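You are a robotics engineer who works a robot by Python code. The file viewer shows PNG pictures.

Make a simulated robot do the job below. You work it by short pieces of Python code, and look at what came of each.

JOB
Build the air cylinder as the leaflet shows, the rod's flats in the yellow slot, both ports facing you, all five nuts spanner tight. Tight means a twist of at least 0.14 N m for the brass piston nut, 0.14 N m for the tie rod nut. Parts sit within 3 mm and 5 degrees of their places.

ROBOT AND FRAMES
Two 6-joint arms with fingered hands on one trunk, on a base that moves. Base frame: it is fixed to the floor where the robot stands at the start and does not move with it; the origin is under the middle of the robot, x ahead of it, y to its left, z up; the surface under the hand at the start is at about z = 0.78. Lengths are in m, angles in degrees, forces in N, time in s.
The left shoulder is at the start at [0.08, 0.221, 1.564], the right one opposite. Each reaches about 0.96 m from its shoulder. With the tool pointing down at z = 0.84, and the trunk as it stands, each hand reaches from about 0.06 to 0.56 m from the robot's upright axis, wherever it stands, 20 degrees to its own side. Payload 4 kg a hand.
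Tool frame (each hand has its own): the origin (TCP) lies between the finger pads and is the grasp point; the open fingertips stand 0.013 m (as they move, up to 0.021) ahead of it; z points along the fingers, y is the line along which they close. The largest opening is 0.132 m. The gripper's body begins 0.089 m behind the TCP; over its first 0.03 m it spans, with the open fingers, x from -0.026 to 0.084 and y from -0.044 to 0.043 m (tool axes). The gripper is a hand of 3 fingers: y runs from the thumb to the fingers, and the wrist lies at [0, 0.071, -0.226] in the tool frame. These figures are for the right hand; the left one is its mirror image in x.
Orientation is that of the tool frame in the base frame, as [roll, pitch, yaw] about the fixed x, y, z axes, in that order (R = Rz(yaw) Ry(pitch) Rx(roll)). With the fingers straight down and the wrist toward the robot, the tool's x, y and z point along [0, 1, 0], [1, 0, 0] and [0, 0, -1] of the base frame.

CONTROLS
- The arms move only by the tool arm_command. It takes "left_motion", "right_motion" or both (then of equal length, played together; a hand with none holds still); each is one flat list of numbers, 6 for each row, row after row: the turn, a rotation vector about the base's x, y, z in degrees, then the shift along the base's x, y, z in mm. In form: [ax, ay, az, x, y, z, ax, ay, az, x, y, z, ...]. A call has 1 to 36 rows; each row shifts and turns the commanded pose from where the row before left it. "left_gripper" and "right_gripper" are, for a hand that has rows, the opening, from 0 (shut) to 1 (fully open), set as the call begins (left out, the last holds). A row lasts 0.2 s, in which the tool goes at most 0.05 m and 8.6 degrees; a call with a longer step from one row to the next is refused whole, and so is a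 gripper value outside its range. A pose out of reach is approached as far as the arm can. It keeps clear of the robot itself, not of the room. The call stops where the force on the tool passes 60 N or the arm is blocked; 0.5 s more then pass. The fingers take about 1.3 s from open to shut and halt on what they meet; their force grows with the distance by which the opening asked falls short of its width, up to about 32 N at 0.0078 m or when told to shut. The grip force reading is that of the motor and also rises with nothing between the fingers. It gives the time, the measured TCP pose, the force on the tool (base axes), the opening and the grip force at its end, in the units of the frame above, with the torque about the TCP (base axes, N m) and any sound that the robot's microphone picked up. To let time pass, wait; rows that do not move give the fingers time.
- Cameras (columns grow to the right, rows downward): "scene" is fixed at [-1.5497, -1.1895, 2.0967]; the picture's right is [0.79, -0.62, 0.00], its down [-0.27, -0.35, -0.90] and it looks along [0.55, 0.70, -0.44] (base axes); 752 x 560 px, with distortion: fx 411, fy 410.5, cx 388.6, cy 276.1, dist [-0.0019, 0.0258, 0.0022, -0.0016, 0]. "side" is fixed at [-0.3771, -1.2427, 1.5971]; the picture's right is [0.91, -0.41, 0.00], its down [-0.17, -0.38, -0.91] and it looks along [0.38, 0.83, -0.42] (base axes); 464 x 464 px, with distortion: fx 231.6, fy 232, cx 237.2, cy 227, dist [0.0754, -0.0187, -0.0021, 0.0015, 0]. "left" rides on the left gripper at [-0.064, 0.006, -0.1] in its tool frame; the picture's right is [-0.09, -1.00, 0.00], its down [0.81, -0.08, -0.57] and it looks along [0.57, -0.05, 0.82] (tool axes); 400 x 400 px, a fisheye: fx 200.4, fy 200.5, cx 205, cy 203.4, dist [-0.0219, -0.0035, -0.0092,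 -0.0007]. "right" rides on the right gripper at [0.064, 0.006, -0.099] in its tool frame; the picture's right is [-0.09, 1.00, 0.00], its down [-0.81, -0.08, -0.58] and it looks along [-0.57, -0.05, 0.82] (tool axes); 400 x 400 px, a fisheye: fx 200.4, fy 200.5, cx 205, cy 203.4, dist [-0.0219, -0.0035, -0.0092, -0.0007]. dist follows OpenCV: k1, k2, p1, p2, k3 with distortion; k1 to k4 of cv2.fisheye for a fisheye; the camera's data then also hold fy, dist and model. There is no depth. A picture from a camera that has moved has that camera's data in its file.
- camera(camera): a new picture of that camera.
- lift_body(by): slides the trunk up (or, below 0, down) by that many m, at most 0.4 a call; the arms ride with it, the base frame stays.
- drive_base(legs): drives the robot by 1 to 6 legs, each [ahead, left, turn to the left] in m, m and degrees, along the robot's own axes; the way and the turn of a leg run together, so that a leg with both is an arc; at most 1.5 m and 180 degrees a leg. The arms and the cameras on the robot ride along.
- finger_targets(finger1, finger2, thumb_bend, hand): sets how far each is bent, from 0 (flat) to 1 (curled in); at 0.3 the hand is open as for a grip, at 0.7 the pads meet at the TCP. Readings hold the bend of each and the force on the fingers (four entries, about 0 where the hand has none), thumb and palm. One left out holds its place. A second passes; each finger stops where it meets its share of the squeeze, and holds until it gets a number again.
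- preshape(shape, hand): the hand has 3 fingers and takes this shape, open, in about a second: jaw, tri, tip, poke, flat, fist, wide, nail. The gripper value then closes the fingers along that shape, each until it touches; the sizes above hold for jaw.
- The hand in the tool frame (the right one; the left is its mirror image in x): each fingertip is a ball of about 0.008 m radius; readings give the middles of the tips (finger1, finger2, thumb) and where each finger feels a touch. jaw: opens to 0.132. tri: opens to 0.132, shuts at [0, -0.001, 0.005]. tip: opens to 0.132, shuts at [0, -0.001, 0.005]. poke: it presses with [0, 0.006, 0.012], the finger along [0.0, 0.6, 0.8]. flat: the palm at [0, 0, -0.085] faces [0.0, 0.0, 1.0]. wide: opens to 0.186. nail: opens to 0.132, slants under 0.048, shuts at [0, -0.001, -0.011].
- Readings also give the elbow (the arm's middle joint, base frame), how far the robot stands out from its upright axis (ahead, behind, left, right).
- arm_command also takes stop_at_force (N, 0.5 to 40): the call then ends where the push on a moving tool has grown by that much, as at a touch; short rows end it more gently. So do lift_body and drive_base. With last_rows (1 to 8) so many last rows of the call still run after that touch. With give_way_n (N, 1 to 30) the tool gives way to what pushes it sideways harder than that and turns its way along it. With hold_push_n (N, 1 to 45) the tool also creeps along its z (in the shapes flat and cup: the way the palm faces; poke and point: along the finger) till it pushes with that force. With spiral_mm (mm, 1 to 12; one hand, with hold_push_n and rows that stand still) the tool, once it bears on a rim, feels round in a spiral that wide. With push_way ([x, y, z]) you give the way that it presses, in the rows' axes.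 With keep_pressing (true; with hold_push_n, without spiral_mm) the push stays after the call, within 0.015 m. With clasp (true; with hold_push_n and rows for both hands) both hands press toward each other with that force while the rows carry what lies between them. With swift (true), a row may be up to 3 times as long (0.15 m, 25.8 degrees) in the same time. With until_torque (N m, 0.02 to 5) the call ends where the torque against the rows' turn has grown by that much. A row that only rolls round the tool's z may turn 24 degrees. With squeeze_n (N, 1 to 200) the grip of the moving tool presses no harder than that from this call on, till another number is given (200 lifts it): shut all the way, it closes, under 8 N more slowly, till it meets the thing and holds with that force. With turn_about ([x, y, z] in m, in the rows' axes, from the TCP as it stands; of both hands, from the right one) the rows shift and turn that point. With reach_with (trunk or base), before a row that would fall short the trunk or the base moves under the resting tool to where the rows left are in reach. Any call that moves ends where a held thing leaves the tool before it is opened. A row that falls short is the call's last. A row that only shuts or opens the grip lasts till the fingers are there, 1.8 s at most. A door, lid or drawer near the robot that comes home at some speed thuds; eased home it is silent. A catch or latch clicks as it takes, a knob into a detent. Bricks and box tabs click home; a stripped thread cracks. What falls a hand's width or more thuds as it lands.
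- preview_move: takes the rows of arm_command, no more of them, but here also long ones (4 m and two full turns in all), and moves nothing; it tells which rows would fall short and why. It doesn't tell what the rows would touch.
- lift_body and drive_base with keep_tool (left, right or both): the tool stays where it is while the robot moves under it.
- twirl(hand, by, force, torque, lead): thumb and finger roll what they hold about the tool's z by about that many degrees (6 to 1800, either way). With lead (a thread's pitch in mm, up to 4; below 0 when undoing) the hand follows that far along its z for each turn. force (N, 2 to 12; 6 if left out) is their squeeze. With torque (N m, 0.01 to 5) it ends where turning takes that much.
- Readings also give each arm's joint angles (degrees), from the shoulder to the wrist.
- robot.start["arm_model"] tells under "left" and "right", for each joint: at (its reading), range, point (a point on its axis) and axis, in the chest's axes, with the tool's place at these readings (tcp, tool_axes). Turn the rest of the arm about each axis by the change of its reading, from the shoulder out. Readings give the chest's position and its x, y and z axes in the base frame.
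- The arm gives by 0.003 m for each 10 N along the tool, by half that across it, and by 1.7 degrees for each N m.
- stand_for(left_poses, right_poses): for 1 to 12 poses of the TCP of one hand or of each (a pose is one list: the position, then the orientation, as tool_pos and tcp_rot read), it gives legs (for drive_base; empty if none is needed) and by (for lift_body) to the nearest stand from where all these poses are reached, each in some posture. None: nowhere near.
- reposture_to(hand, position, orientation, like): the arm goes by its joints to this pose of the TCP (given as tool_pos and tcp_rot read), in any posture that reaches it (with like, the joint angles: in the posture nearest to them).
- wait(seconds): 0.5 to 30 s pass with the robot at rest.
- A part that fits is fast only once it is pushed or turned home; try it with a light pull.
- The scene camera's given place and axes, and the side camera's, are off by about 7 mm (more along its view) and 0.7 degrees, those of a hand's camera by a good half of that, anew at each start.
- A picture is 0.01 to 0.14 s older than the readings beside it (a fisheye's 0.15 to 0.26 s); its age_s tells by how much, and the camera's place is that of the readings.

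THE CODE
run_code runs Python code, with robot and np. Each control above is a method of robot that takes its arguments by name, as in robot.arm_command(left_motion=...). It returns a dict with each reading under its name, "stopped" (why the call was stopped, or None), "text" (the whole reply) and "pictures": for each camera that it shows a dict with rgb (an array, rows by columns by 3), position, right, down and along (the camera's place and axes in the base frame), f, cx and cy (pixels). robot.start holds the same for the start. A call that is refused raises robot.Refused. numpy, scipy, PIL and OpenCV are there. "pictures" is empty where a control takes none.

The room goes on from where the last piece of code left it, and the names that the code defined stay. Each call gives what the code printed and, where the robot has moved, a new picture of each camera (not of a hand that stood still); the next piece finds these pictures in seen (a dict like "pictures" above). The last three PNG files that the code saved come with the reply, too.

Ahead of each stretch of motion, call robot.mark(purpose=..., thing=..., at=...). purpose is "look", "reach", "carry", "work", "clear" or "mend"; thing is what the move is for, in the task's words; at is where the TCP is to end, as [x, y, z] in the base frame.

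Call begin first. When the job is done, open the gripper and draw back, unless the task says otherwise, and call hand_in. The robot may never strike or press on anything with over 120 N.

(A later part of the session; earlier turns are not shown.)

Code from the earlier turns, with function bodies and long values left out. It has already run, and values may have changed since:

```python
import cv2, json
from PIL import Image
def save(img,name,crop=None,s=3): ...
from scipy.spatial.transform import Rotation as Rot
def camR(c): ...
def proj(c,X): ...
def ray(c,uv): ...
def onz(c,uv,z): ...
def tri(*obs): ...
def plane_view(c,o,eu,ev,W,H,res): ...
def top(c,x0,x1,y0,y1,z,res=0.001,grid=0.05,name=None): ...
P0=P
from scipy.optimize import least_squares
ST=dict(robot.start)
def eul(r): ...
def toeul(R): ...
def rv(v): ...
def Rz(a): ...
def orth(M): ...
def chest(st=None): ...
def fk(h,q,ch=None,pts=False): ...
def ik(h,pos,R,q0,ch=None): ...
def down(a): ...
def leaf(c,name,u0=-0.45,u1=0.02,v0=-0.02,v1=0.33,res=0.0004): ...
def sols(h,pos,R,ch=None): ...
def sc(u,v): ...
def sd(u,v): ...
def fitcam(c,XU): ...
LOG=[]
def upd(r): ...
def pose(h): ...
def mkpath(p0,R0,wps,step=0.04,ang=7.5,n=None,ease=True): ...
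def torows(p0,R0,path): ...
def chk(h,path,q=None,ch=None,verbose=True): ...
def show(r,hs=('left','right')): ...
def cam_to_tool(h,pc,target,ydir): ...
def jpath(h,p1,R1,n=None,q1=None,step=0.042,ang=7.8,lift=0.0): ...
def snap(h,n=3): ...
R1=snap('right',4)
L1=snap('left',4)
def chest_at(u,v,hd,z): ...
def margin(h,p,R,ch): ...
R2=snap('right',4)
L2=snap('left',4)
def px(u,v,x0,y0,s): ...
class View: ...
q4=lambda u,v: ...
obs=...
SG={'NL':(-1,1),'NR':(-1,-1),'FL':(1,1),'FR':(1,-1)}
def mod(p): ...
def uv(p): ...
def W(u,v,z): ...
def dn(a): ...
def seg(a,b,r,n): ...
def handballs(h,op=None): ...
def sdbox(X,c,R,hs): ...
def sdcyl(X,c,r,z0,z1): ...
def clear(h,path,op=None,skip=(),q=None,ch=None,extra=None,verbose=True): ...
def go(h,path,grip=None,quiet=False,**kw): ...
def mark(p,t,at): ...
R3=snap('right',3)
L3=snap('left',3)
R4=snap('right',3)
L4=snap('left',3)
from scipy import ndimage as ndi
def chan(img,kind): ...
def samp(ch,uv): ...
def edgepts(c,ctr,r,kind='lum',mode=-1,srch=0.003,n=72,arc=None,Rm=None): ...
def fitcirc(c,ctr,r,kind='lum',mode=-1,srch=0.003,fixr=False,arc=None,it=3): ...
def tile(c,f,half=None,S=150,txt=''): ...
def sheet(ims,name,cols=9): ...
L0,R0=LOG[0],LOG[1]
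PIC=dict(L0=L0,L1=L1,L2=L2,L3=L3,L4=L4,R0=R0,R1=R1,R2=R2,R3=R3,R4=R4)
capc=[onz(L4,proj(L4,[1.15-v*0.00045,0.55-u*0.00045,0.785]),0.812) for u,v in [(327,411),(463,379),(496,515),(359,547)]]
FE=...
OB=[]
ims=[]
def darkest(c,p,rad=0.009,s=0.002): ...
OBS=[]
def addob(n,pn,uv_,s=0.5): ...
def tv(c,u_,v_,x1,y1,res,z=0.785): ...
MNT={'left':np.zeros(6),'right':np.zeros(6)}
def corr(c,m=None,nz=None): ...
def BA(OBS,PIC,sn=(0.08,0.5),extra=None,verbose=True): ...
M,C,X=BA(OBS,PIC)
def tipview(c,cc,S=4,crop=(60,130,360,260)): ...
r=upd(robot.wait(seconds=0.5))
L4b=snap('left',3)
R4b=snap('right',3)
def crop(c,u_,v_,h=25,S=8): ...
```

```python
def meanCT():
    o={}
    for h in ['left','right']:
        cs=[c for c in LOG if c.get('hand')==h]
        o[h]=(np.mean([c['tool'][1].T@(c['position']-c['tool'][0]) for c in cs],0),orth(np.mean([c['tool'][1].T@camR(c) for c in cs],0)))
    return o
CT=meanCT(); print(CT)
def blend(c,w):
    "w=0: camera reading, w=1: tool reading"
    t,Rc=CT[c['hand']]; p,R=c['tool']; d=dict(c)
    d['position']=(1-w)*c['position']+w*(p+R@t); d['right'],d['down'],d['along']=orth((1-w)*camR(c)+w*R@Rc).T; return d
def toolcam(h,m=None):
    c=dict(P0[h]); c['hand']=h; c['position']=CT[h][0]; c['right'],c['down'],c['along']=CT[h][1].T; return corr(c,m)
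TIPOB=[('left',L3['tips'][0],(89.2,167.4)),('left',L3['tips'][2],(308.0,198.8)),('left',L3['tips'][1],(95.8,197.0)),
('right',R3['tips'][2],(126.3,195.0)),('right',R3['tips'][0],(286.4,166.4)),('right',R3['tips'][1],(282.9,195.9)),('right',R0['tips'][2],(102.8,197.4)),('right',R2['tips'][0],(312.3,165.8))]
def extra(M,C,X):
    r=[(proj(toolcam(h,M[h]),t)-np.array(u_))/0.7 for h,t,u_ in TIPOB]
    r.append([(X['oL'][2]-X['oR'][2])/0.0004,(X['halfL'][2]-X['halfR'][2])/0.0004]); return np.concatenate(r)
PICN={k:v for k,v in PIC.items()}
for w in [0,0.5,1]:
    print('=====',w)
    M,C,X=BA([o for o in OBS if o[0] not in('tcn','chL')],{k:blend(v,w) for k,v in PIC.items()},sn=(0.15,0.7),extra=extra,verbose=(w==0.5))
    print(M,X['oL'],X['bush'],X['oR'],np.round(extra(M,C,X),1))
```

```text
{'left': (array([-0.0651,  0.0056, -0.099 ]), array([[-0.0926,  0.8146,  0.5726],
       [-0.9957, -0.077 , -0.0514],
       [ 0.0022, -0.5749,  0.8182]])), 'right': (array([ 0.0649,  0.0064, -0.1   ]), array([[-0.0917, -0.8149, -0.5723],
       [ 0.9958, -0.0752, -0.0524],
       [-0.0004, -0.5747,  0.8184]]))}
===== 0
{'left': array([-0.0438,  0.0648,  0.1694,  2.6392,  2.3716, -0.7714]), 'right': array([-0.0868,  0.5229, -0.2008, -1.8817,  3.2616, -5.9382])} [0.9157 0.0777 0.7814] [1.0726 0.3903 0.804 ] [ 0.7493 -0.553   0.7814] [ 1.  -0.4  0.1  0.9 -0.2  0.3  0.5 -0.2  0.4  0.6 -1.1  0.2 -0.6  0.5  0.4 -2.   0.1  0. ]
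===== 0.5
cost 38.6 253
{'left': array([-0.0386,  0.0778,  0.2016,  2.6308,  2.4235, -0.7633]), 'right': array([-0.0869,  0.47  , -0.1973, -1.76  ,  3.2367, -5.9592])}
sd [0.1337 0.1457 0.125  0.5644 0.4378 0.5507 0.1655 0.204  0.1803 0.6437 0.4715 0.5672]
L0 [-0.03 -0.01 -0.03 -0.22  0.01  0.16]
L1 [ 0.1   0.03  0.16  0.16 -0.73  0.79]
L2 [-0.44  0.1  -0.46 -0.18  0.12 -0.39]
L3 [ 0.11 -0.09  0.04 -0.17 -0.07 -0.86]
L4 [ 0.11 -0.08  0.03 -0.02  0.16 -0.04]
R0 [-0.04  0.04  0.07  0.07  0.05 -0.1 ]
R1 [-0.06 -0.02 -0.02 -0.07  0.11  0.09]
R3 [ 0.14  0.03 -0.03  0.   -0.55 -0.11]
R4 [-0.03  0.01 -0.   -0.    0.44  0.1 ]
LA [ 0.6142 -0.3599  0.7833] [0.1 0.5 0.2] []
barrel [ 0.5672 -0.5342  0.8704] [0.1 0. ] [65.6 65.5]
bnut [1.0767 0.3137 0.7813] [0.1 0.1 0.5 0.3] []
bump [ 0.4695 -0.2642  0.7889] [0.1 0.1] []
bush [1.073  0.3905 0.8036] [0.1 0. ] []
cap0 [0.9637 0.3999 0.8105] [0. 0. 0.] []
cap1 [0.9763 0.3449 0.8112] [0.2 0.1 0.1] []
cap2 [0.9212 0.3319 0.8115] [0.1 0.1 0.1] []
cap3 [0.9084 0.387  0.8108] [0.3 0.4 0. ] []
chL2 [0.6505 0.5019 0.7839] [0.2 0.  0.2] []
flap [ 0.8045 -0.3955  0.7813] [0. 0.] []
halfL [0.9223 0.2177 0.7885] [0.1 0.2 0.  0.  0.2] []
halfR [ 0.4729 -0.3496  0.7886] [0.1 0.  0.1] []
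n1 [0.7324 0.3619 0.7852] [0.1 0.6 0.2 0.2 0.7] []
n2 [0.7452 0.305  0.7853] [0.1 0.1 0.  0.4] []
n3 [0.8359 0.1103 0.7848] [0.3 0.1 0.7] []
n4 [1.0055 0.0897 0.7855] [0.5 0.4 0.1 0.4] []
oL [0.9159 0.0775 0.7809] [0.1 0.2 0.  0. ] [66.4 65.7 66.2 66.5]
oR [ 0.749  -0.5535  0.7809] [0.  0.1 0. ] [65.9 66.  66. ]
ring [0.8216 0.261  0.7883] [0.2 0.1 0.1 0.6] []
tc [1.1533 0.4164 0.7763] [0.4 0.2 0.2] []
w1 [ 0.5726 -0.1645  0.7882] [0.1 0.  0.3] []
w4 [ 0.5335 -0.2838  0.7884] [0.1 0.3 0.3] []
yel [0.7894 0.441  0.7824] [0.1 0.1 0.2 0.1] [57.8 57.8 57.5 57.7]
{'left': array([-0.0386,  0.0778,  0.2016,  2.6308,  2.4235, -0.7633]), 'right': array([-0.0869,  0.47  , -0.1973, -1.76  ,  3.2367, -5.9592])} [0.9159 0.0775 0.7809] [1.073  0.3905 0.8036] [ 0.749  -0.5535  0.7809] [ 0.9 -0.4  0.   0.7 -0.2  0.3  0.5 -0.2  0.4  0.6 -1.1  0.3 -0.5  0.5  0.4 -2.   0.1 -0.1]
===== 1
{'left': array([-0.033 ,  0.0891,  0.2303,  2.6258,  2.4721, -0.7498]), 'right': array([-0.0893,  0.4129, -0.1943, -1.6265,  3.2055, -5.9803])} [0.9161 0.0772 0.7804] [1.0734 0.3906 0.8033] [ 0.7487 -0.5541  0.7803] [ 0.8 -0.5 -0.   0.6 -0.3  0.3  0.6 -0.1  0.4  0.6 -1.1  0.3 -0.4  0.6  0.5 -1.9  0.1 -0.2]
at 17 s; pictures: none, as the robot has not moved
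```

```python
MNT['left']=np.array([-0.039,0.078,0.20,2.63,2.42,-0.76]); MNT['right']=np.array([-0.087,0.47,-0.197,-1.76,3.24,-5.96])
XW=dict(X)
def cal(c): return corr(blend(c,0.5))
def look(h,n=3,w=True):
    if w: upd(robot.wait(seconds=0.5))
    c=snap(h,n); d=cal(c); d['raw']=c
    t,Rc=CT[h]; p,R=c['tool']; Rb=orth(0.5*R+0.5*camR(c)@Rc.T); d['toolb']=(blend(c,0.5)['position']-Rb@t,Rb)
    return d
R2c=cal(R2)
def fitstand(c,obs,tg=None,p0=None):
    f=lambda p:np.r_[np.concatenate([proj(c,mod(p)[k])-np.array(v) for k,v in obs.items()]),[(p[3]-tg)*1e5 if tg else 0]]
    return least_squares(f,[.545,.02,-18,.0565,.88,1.0,.05,.06]).x
print(fitstand(R2c,obs))
ob2={k:v for k,v in obs.items() if k[0]!='s'}
p=fitstand(R2c,ob2,0.0565); print(p)
v=View(R2c,[p[0],p[1],0.885],0.00012,1000,900)
v.circ([p[0],p[1],p[4]+0.004],0.031); v.circ([p[0],p[1],p[4]+0.004],0.014); v.circ([p[0],p[1],p[4]],0.031,(255,0,255))
for k,(i,j) in SG.items(): v.circ(mod(p)['b'+k],0.004,(255,0,0),16)
v.save('a.png')
L4c=cal(L4b); v=View(L4c,[1.073,0.3905,0.795],0.0001,600,600); v.circ([1.073,0.3905,0.78],0.014); v.circ([1.0705,0.3897,0.81],0.014,(255,0,255)); v.save('b.png')
L1c=cal(L1); v=View(L1c,[1.073,0.3905,0.795],0.0001,600,600); v.circ([1.073,0.3905,0.78],0.014); v.circ([1.0705,0.3897,0.81],0.014,(255,0,255)); v.save('c.png')
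```

```text
[  0.5426   0.0247 -18.4015   0.0568   0.8823   1.0143   0.0514   0.0699]
[  0.5419   0.0241 -18.4514   0.0565   0.8831   1.0145   0.05     0.06  ]
at 17 s; pictures: a.png, b.png, c.png
```

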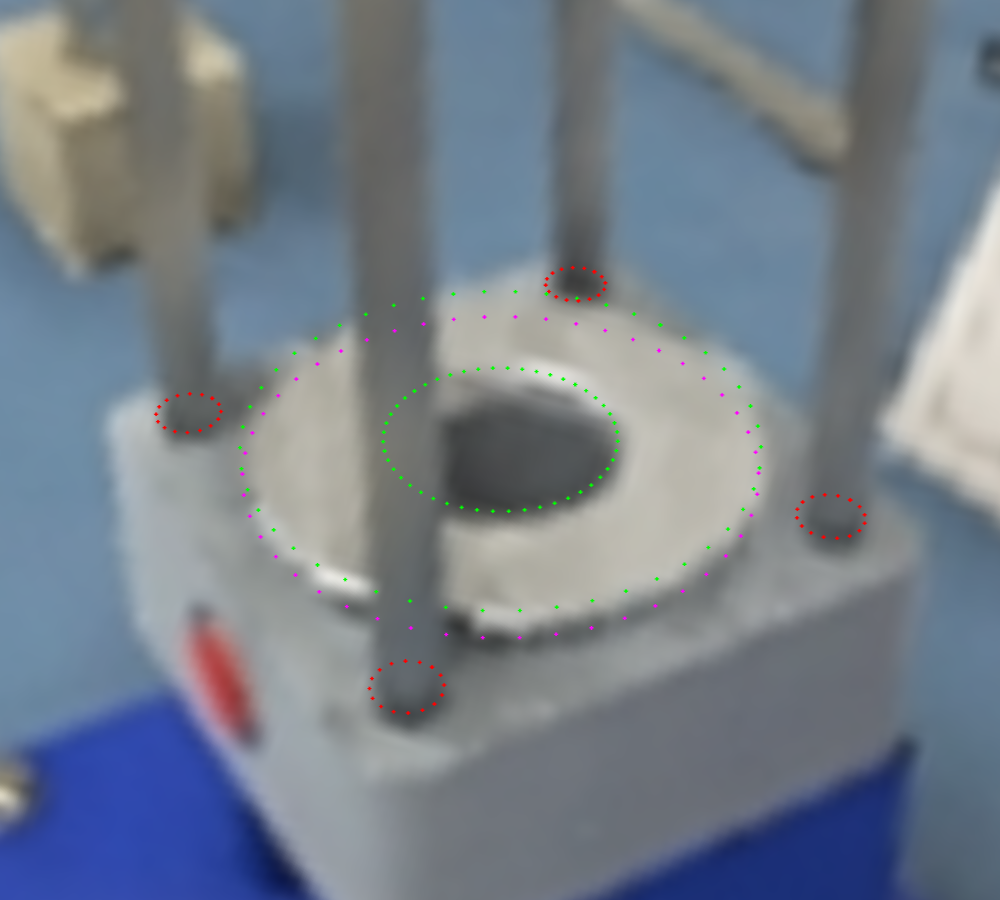

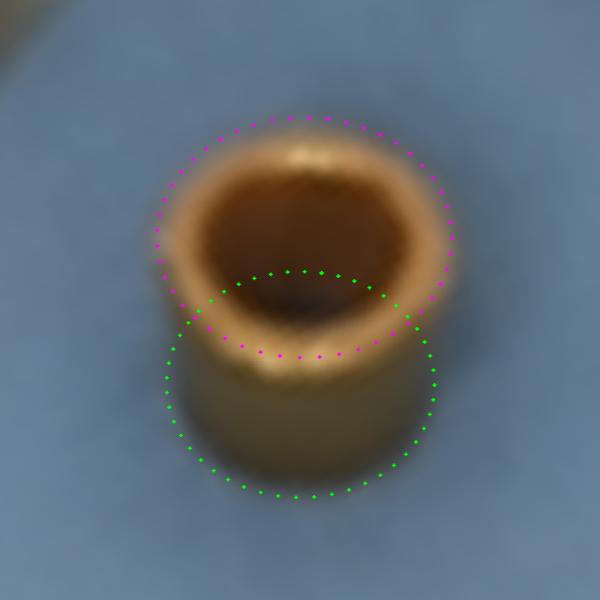

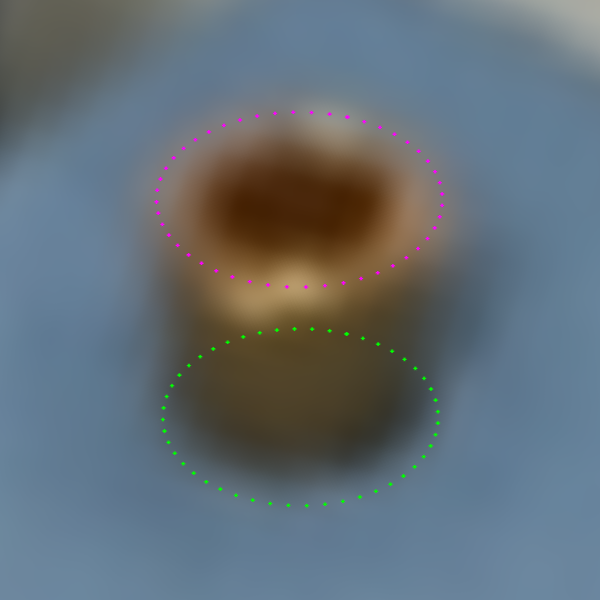

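```python
S0=np.array([0.5423,0.0244,0]); ZHEAD=0.882; ZROD=1.014
def go2(pl,pr,gl=None,gr=None,**kw):
    n=max(len(pl),len(pr)); pl=pl+[pl[-1]]*(n-len(pl)); pr=pr+[pr[-1]]*(n-len(pr))
    a=dict(left_motion=torows(*pose('left'),pl),right_motion=torows(*pose('right'),pr))
    t=robot.preview_move(**a)['text']
    if not t.startswith('every'): print('NOT MOVED:',t); return None
    if gl is not None: a['left_gripper']=float(gl)
    if gr is not None: a['right_gripper']=float(gr)
    r=upd(robot.arm_command(**a,**kw)); show(r); return r
pb=np.array([1.072,0.390,0.84]); po=np.array([0.749,-0.5535,0.825])
pl=mkpath(*pose('left'),[(pb,dn(-135))],n=6); pr=mkpath(*pose('right'),[(po,dn(130))],n=6)
clear('left',pl,op=0.08); clear('right',pr)
mark('reach','bush and O-ring',pb)
r=go2(pl,pr,gl=0.36,gr=0.66)
L5=look('left'); R5=look('right',w=False); print(ST['left_fingertips'],ST['right_fingertips'],ST['left_bend'],ST['right_bend'])
v=View(L5,[1.072,0.390,0.795],0.0001,900,800); v.circ([1.072,0.390,0.78],0.013); v.circ([1.072,0.390,0.805],0.013,(255,0,255)); v.save('a.png')
v=View(R5,[0.749,-0.5535,0.781],0.00012,900,800); v.circ([0.749,-0.5535,0.781],0.033); v.save('b.png')
```

```text
left 6 rows; ikerr 0.0 jump 12 margin 19 [  24   37    0   46  -18  -47 -151] {'table': (0.042, 5), 'wall': (0.024, 5), 'green': (0.044, 5), 'cap': (0.005, 4)}
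right 6 rows; ikerr 0.0 jump 11 margin 27 [  21   35    0   49  -24  -50 -141] {'table': (0.027, 5), 'wall': (0.027, 5), 'leaflet': (0.042, 4)}
t=18.4 stopped=None
 left pos=[1.071, 0.39, 0.8414] rot=[179.8, 0.0, -63.8] F=[0.5, -0.2, 0.4] M=[0.01, -0.01, -0.01] open=0.0423 grip=0.0 q=[24.5, 36.2, 0.0, 49.2, -17.2, -48.7, -152.5]
 right pos=[0.7486, -0.5546, 0.8259] rot=[-179.9, -0.3, -158.8] F=[-0.1, -0.4, -0.8] M=[0.0, -0.03, -0.03] open=0.0863 grip=0.0 q=[21.1, 33.8, 0.0, 50.6, -24.0, -50.4, -141.3]
[[-0.0118, 0.0317, 0.0054], [0.0127, 0.0313, 0.0041], [0.0, -0.0321, 0.0041]] [[0.012, 0.0512, 0.0042], [-0.0117, 0.0515, 0.0044], [-0.0003, -0.0531, 0.0037]] [0.56, 0.56, 0.56] [0.44, 0.44, 0.44]
at 19 s; pictures: scene, right, left, side, a.png, b.png
```

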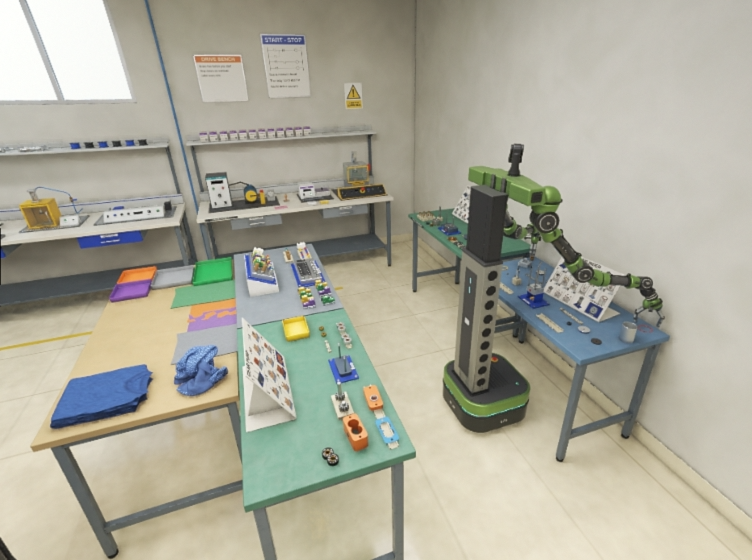

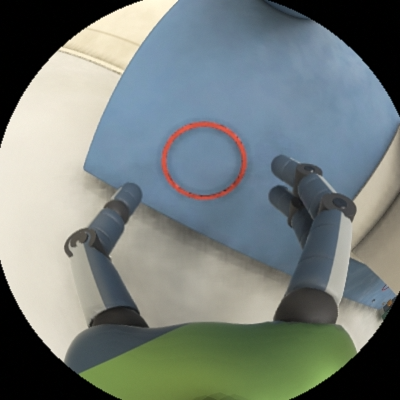

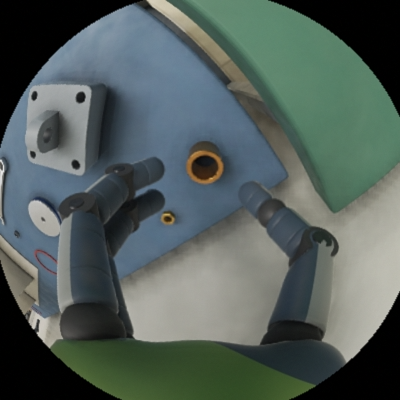

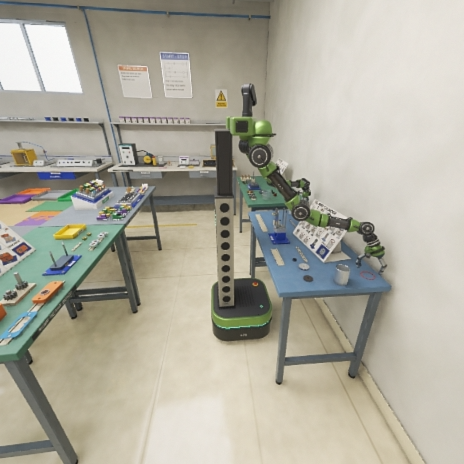

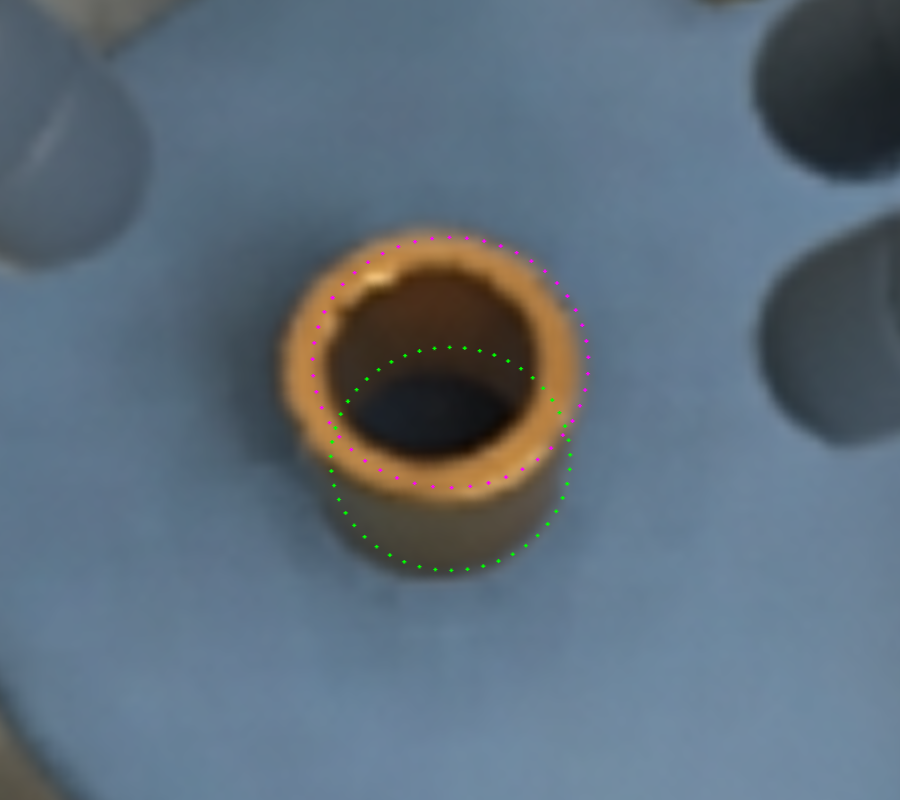

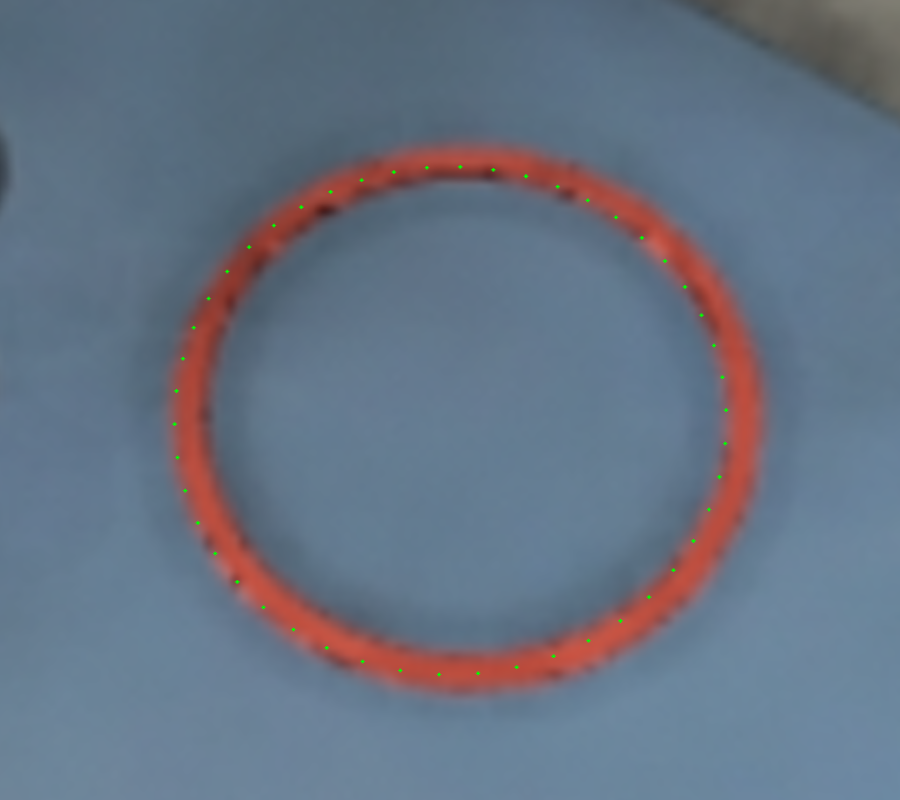

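```python
for k,c in [('L4',L4c),('L5',L5)]:
    for z in (0.803,):
        fo=fitcirc(c,[1.0715,0.391,z],0.0138,'R',-1,0.002); fi=fitcirc(c,[1.0715,0.391,z],0.010,'R',1,0.002)
        print(k,z,fo['c'],fo['r']*2,fo['rms'],fi['c'],fi['r']*2,fi['rms'])
hd=np.degrees(np.arctan2(*(L5['position']-[1.072,0.39,0])[[1,0]]))
fb=fitcirc(L5,[1.0715,0.391,0.780],0.0137,'blue',1,0.002,fixr=True,arc=[(hd-70,hd+70)]); print(fb['c'],fb['rms'])
f=fitcirc(R5,[0.749,-0.5535,0.782],0.033,'red',0,0.004); print(f['c'],f['r']*2,f['rms'])
for m in (1,-1):
    g=fitcirc(R5,f['c'],0.033-m*0.002,'red',m,0.002); print(g['c'],g['r']*2)
print(L5['toolb'][0],L5['tool'][0],R5['toolb'][0],R5['tool'][0])
sheet([tipview(L5,L5,crop=(40,130,360,350)),tipview(R5,R5,crop=(40,130,360,350))],'a.png',1)
```

```text
L4 0.803 [1.0738 0.3902 0.803 ] 0.028226718318059493 0.129748111355181 [1.0741 0.3903 0.803 ] 0.02016388940610694 0.1738549138546753
L5 0.803 [1.0737 0.3904 0.803 ] 0.028057293444834156 0.15165577534262745 [1.0737 0.3905 0.803 ] 0.020532350356214462 0.13484371687646785
[1.0733 0.3908 0.78  ] 0.13484360049073174
[ 0.7496 -0.5554  0.782 ] 0.0660634919192139 0.051821021617225876
[ 0.7495 -0.5554  0.782 ] 0.06201686741522447
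[ 0.7497 -0.5554  0.782 ] 0.07007777051266262
[1.0712 0.3897 0.8413] [1.0712 0.39   0.8413] [ 0.7494 -0.554   0.8254] [ 0.7488 -0.5547  0.8259]
at 19 s; pictures: a.png
```

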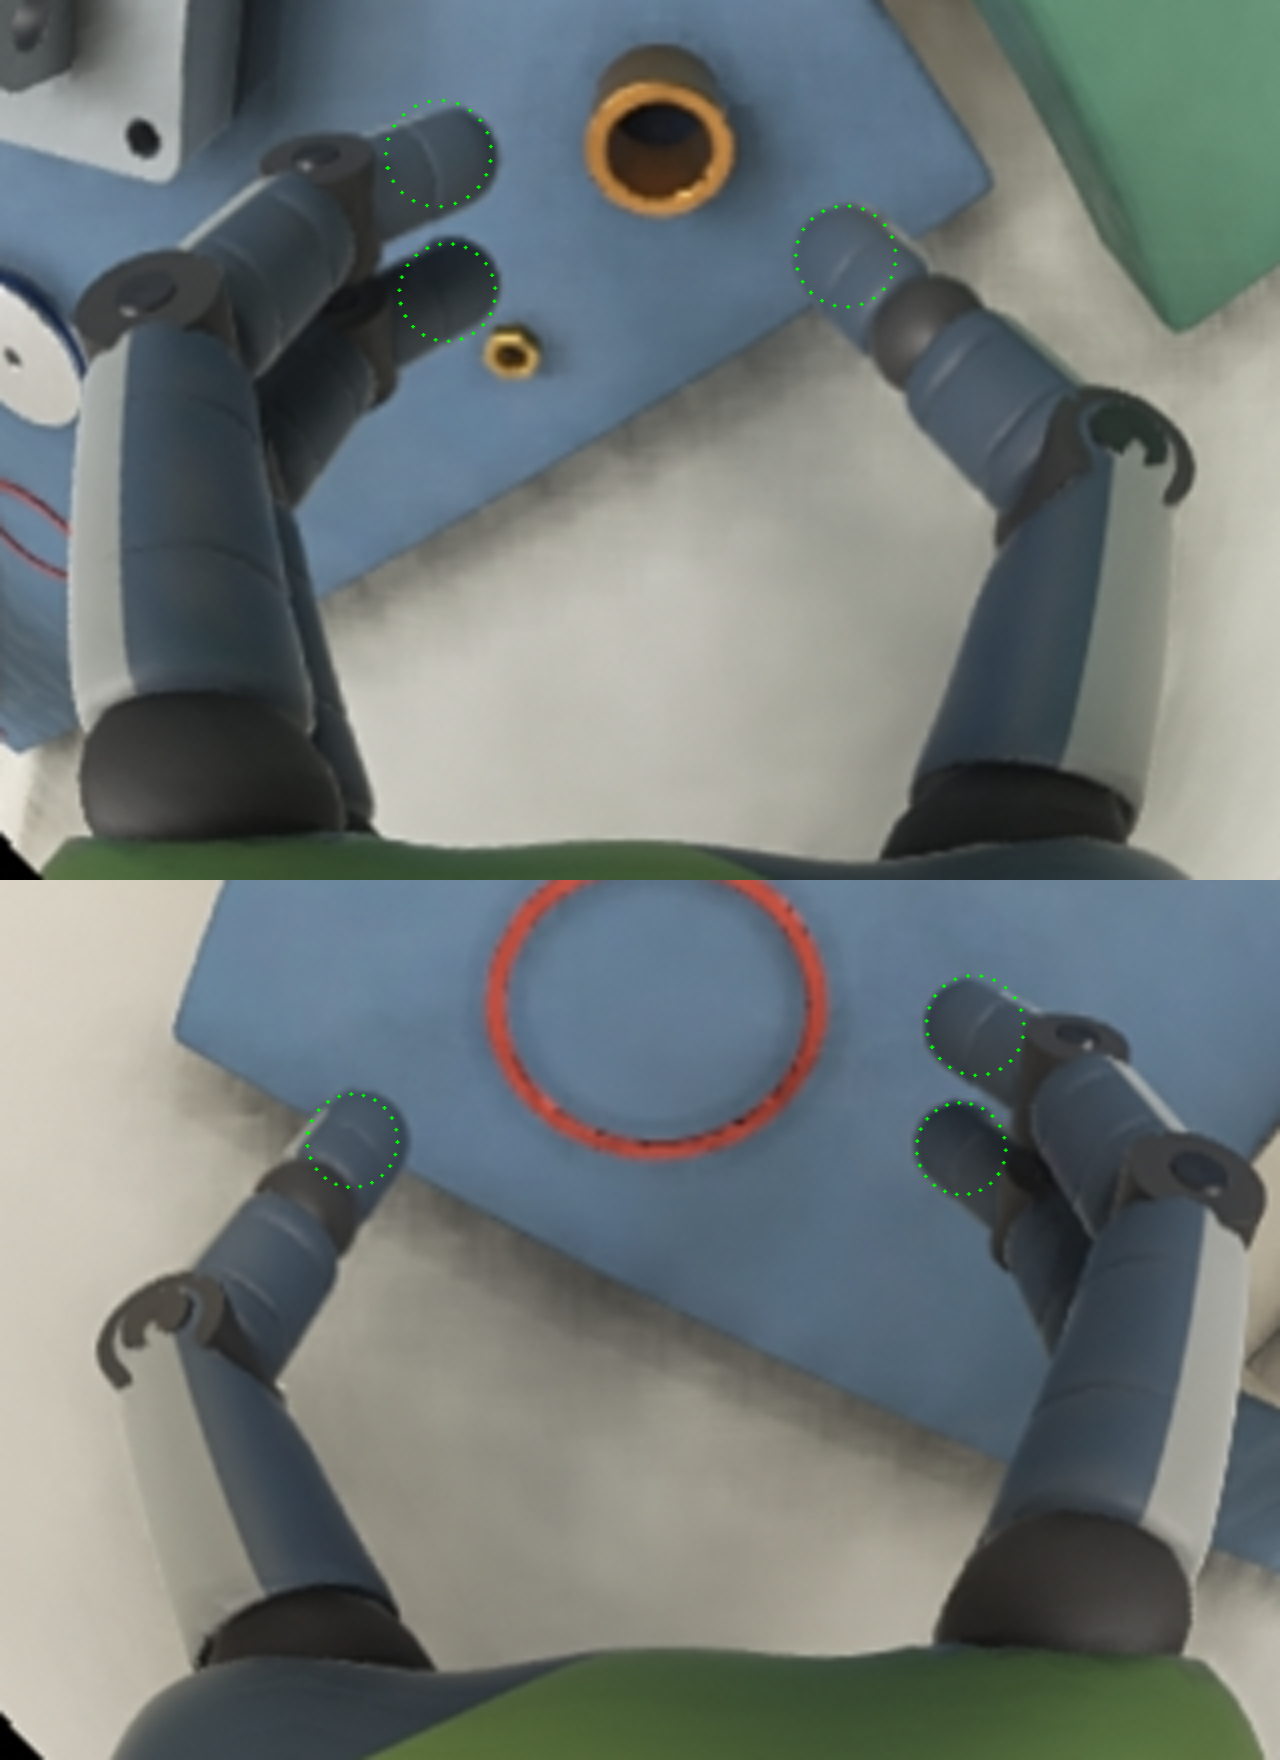

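```python
def rel(h,dp,w=(0,0,0),n=None,step=0.04):
    p,R=pose(h); return mkpath(p,R,[(p+np.array(dp,float),rv(w)@R)],step=step,n=n)
def still(h,n=1): return [pose(h)]*n
def fing(h): 
    print(' tips',ST[h+'_fingertips'],'ff',ST[h+'_finger forces'],'bend',ST[h+'_bend'],{k:v for k,v in ST.items() if h in k and 'touch' in k})
Rl=L5['toolb'][1]; Rr_=R5['toolb'][1]
tl=np.array([1.0736,0.3905,0.8055])-Rl@[0.0003,0.0015,0]; tr=np.array([0.7496,-0.5554,0.7965])
wl=np.degrees(Rot.from_matrix(dn(-135)@Rl.T).as_rotvec()); wr=np.degrees(Rot.from_matrix(dn(130)@Rr_.T).as_rotvec()); print(wl,wr)
mark('reach','bush and O-ring',tl)
r=go2(rel('left',tl-L5['toolb'][0],wl,n=3),rel('right',tr-R5['toolb'][0],wr,n=3))
mark('reach','bush',tl)
r=go('left',still('left',1),grip=0,squeeze_n=6); fing('left'); print(r['text'])
L6=look('left'); save(L6['rgb'],'a.png',(130,130,290,260),6)
```

```text
[-0.0011  0.0432  0.0911] [ 0.2636 -0.0771  0.1626]
t=20.2 stopped=None
 left pos=[1.076, 0.3922, 0.8034] rot=[179.9, 0.0, -63.8] F=[-0.9, 0.9, -0.4] M=[0.02, 0.03, 0.0] open=0.0471 grip=0.0 q=[24.7, 40.6, 0.0, 34.9, -20.5, -39.0, -148.0]
 right pos=[0.7487, -0.5557, 0.7971] rot=[179.9, 0.1, -158.4] F=[0.4, 0.6, -0.3] M=[-0.01, -0.02, 0.0] open=0.0863 grip=0.0 q=[21.4, 36.5, 0.0, 40.9, -25.7, -43.8, -138.3]
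t=21.9 stopped=None
 left pos=[1.076, 0.3922, 0.8033] rot=[179.9, 0.0, -63.8] F=[0.5, -0.4, -0.3] M=[0.03, 0.03, 0.01] open=0.0211 grip=5.9 q=[24.6, 40.6, 0.0, 34.9, -20.5, -39.1, -148.0]
 tips [[-0.0118, 0.0181, 0.004], [0.0116, 0.0174, 0.005], [-0.0003, -0.0185, 0.0037]] ff [3.4, 2.5, 0.0, 0.0, 5.8, 0.1] bend [0.64, 0.64, 0.63] {'left_touch': [[-0.009, 0.0128, 0.0045], [0.0069, 0.0125, 0.0055], [-0.0009, -0.0121, 0.0042]]}
clock: 21.9
left_tool_pos: [1.076, 0.3922, 0.8033]
left_tcp_rot: [179.9, 0.0, -63.8]
left_force: [0.5, -0.4, -0.3]
left_mean force: [-0.14, 0.09, 0.2]
left_moment: [0.03, 0.03, 0.01]
left_opening: 0.0211
left_finger_force: 5.9
left_shape: jaw
left_bend: [0.64, 0.64, 0.63]
left_finger forces: [3.4, 2.5, 0.0, 0.0, 5.8, 0.1]
left_fingertips: [[-0.0118, 0.0181, 0.004], [0.0116, 0.0174, 0.005], [-0.0003, -0.0185, 0.0037]]
left_touch: [[-0.009, 0.0128, 0.0045], [0.0069, 0.0125, 0.0055], [-0.0009, -0.0121, 0.0042]]
left_joint angles: [24.6, 40.6, 0.0, 34.9, -20.5, -39.1, -148.0]
left_elbow: [0.689, 0.3311, 1.1533]
right_tool_pos: [0.7488, -0.5557, 0.7971]
right_tcp_rot: [179.9, 0.1, -158.4]
right_force: [-0.5, -0.5, -0.5]
right_mean force: [0.05, -0.1, -0.04]
right_moment: [0.04, -0.01, 0.0]
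right_opening: 0.0863
right_finger_force: 0.0
right_shape: jaw
right_bend: [0.44, 0.44, 0.44]
right_finger forces: [0.1, 0.0, 0.0, 0.0, 0.1, 0.0]
right_fingertips: [[0.012, 0.0512, 0.0042], [-0.0117, 0.0515, 0.0044], [-0.0003, -0.0531, 0.0037]]
right_joint angles: [21.4, 36.5, 0.0, 40.9, -25.7, -43.8, -138.3]
right_elbow: [0.4679, -0.2825, 1.1355]
left joints allow a turn about the tool's z of: [10.0, -20.0]
trunk travel left (down, up): [-0.667, 0.173]
robot x, y, heading: [0.2743, 0.118, -18.8]
stands out: [0.727, 0.29, 0.584, 0.551]
chest position: [0.2772, 0.1167, 1.4148]
chest axes: [[0.9471, -0.321, -0.0035], [0.321, 0.9471, -0.0002], [0.0033, -0.001, 1.0]]
at 22 s; pictures: scene, right, left, side, a.png
```

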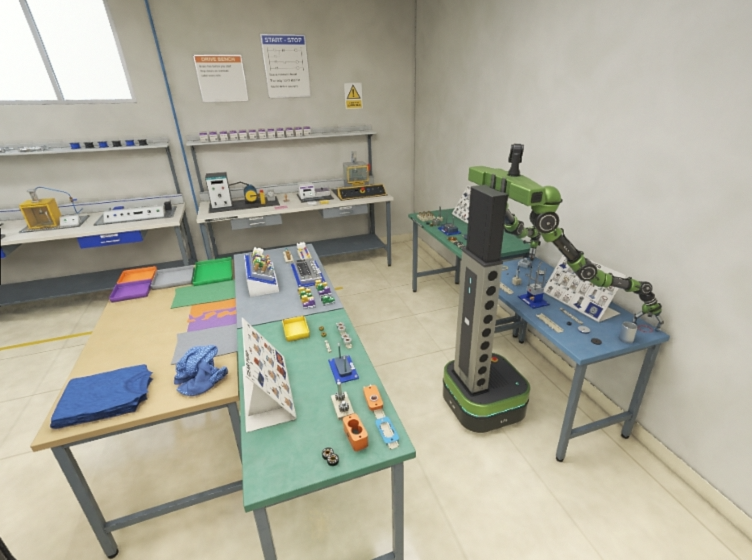

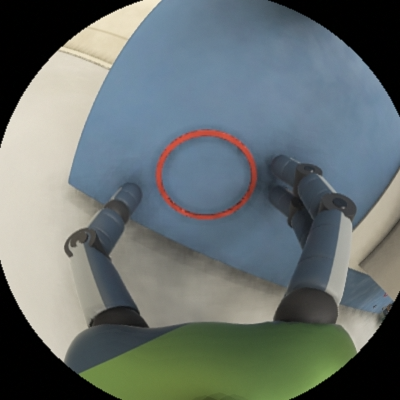

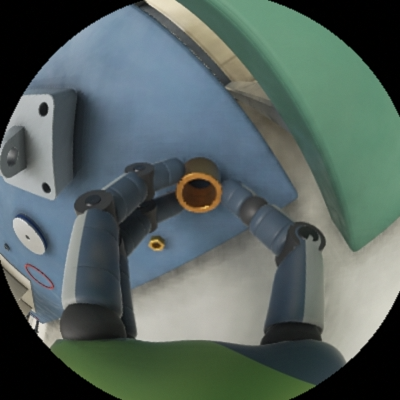

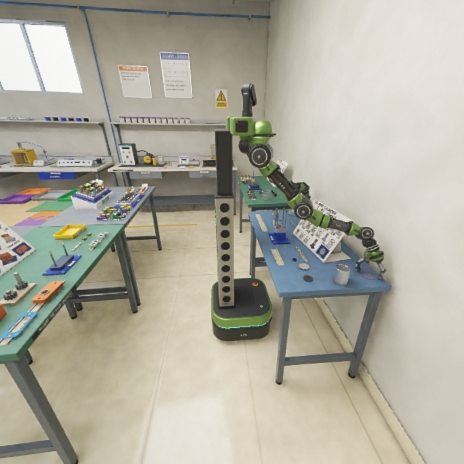

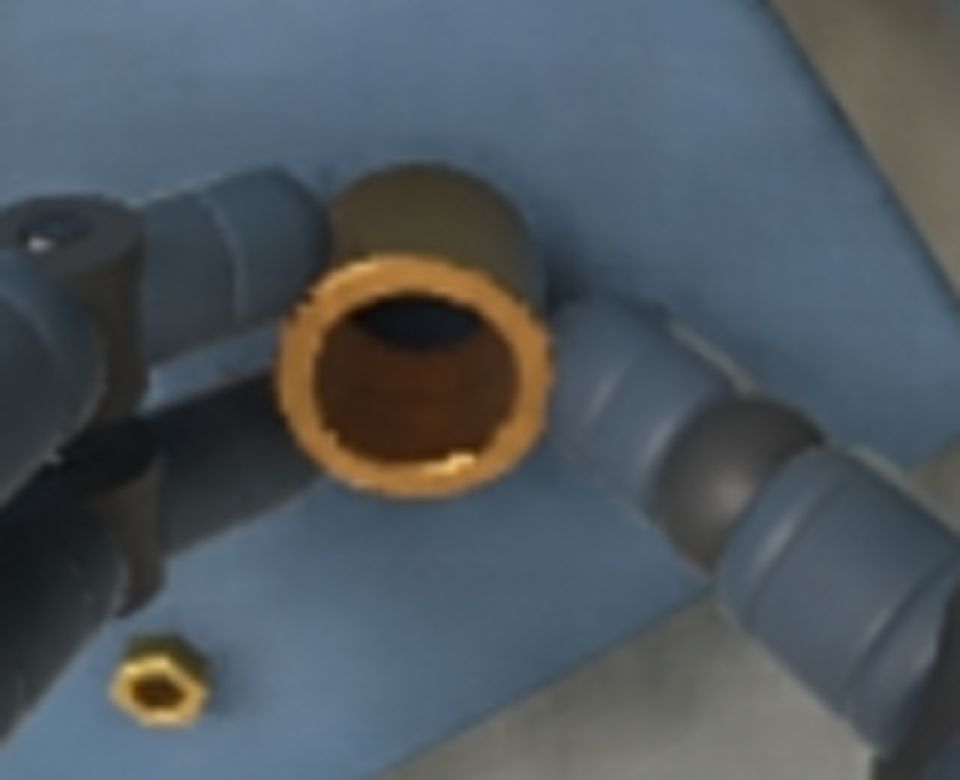

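```python
R6=look('right',w=False)
def intool(c,X): p,R=c['toolb']; return R.T@(np.array(X)-p)
for z in (0.8025,0.8035,0.8045):
    fo=fitcirc(L6,[1.0737,0.3905,z],0.014,'R',-1,0.002); fi=fitcirc(L6,[1.0737,0.3905,z],0.0102,'R',1,0.002); print(z,fo['c'],fo['r']*2,fi['c'],fi['r']*2,intool(L6,fo['c']))
fb=fitcirc(L6,[1.0737,0.3905,0.780],0.0137,'blue',1,0.002,fixr=True,arc=[(hd-45,hd+55)]); print(fb['c'],intool(L6,fb['c']))
for c in (L4c,L5,L6):
    f=fitcirc(c,darkest(c,[1.0755,0.3137,0.7865],0.004),0.0038,'R',1,0.002); print('bnut',f['c'],f['r']*2)
print(L6['toolb'][0],L6['tool'][0])
f=fitcirc(R6,[0.7496,-0.5554,0.782],0.033,'red',0,0.004); print(f['c'],f['r']*2,intool(R6,f['c']),R6['toolb'][0],R6['tool'][0])
```

```text
0.8025 [1.0754 0.3908 0.8025] 0.028040962798718146 [1.0754 0.391  0.8025] 0.021068094238322534 [0.0012 0.0007 0.0013]
0.8035 [1.0751 0.3914 0.8035] 0.02776789508274685 [1.0751 0.3916 0.8035] 0.020858296960625616 [0.0006 0.0008 0.0003]
0.8045 [1.0748 0.3919 0.8045] 0.027498326007935874 [1.0748 0.3921 0.8045] 0.02065128610623002 [-0.0001  0.0008 -0.0007]
[1.0748 0.3919 0.78  ] [-0.0001  0.0008  0.0238]
bnut [1.0744 0.3144 0.7865] 0.007197417939463027
bnut [1.0749 0.3158 0.7865] 0.0080351533611571
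bnut [1.0744 0.3163 0.7865] 0.007820194304020589
[1.0755 0.3922 0.8038] [1.076  0.3923 0.8032]
[ 0.749  -0.5552  0.782 ] 0.06620164956568277 [0.0008 0.0006 0.0146] [ 0.7499 -0.5555  0.7966] [ 0.7488 -0.5556  0.797 ]
at 22 s; pictures: none, as the robot has not moved
```

```python
BUSH=np.array([0.0,0.0008,-0.0004])
mark('reach','O-ring',[0.7492,-0.5553,0.793])
r=go('right',rel('right',[0,0,-0.002],n=4),hold_push_n=2); fing('right'); print(ST.get('right_mean force'))
r=go('right',still('right',1),grip=0,squeeze_n=5,hold_push_n=2); fing('right'); print(ST.get('right_mean force'))
R7=look('right'); save(R7['rgb'],'a.png',(110,110,320,260),5)
f=fitcirc(R7,[0.7492,-0.5553,0.782],0.033,'red',0,0.004); print(f['c'],f['r']*2,intool(R7,f['c']),R7['toolb'][0])
```

```text
t=23.4 stopped=None
 right pos=[0.7494, -0.5565, 0.7939] rot=[179.8, 0.1, -158.4] F=[1.0, -0.3, 3.0] M=[0.13, 0.05, -0.02] open=0.0868 grip=0.0 q=[21.4, 37.2, 0.0, 39.2, -26.0, -43.0, -137.8]
 tips [[0.0123, 0.0521, 0.0054], [-0.012, 0.0518, 0.0051], [-0.0003, -0.0531, 0.0037]] ff [2.1, 1.2, 0.0, 0.0, 0.0, 0.1] bend [0.43, 0.43, 0.44] {'right_touch': [[0.0135, 0.0551, 0.0142], [-0.0102, 0.0551, 0.0137], None]}
[-0.13, -0.11, -0.27]
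t=24.2 stopped=None
 right pos=[0.749, -0.5568, 0.7941] rot=[179.9, 0.1, -158.4] F=[-0.3, 0.7, 2.5] M=[-0.01, 0.04, 0.04] open=0.0702 grip=0.1 q=[21.4, 37.0, 0.0, 39.6, -25.9, -43.1, -137.9]
 tips [[0.0114, 0.0442, 0.0048], [-0.0122, 0.0433, 0.0047], [-0.0003, -0.045, 0.0045]] ff [1.0, 0.9, 0.0, 0.0, 1.1, 0.0] bend [0.49, 0.49, 0.48] {'right_touch': [[0.0127, 0.0452, 0.0144], [-0.0099, 0.0449, 0.0138], [0.0017, -0.0486, 0.0136]]}
[-0.13, -0.11, -0.27]
[ 0.7491 -0.555   0.782 ] 0.06615485109898615 [0.0006 0.001  0.0126] [ 0.7499 -0.5557  0.7946]
at 25 s; pictures: scene, right, side, a.png
```

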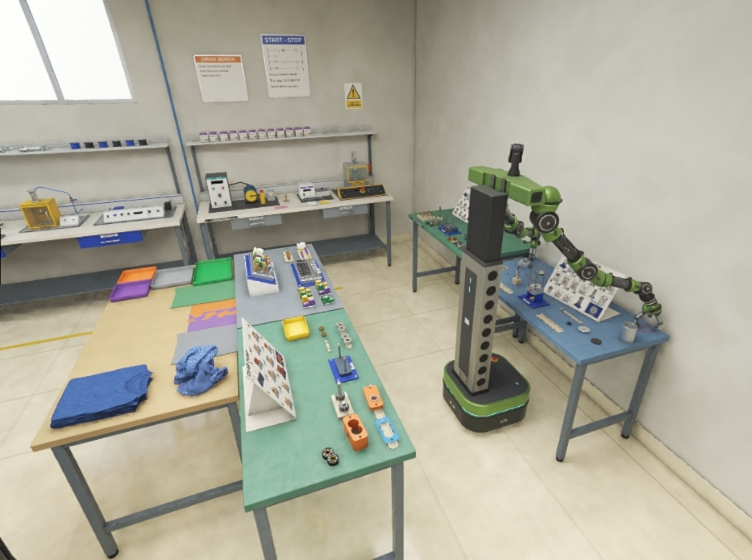

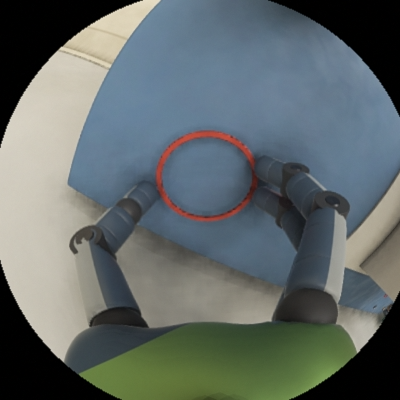

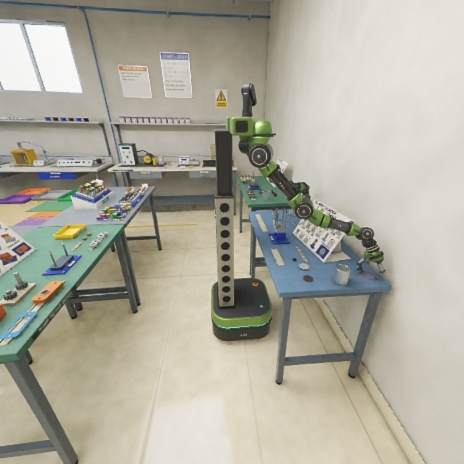

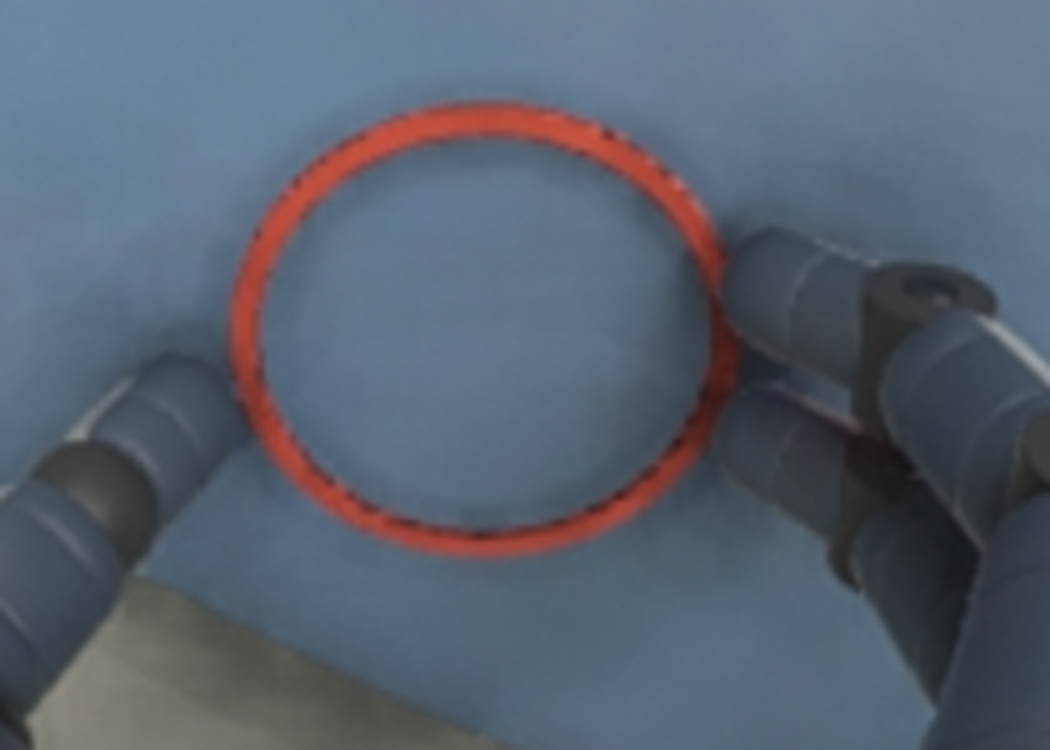

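```python
show({'clock':ST['clock']},('right',)); fing('right')
```

```text
t=24.7 stopped=None
 right pos=[0.749, -0.5569, 0.7943] rot=[180.0, 0.1, -158.4] F=[-0.1, 0.4, 3.4] M=[-0.05, 0.0, 0.04] open=0.0591 grip=0.0 q=[21.4, 36.9, 0.0, 39.7, -26.0, -43.1, -137.8]
 tips [[0.012, 0.0371, 0.005], [-0.0123, 0.0366, 0.0049], [0.0002, -0.0384, 0.0043]] ff [1.0, 1.0, 0.0, 0.0, 1.8, 0.1] bend [0.52, 0.52, 0.52] {'right_touch': [[0.0109, 0.037, 0.0134], [-0.0103, 0.037, 0.0129], [0.001, -0.0407, 0.0134]]}
at 25 s; pictures: none, as the robot has not moved
```

```python
R7=look('right'); show({'clock':ST['clock']},('right',)); fing('right'); save(R7['rgb'],'a.png',(110,110,320,260),5)
```

```text
t=25.2 stopped=None
 right pos=[0.7506, -0.5563, 0.7952] rot=[180.0, 0.1, -158.4] F=[-0.6, 0.4, 5.5] M=[-0.02, -0.01, 0.03] open=0.0516 grip=0.0 q=[21.4, 36.9, 0.0, 39.8, -25.9, -43.2, -137.9]
 tips [[0.0121, 0.0348, 0.0049], [-0.0123, 0.0331, 0.0051], [-0.0002, -0.0342, 0.0035]] ff [1.9, 2.0, 0.0, 0.1, 3.0, 0.0] bend [0.54, 0.54, 0.55] {'right_touch': [[0.0096, 0.0341, 0.0125], [-0.0105, 0.0338, 0.0134], [0.0001, -0.0337, 0.0115]]}
at 25 s; pictures: scene, right, side, a.png
```

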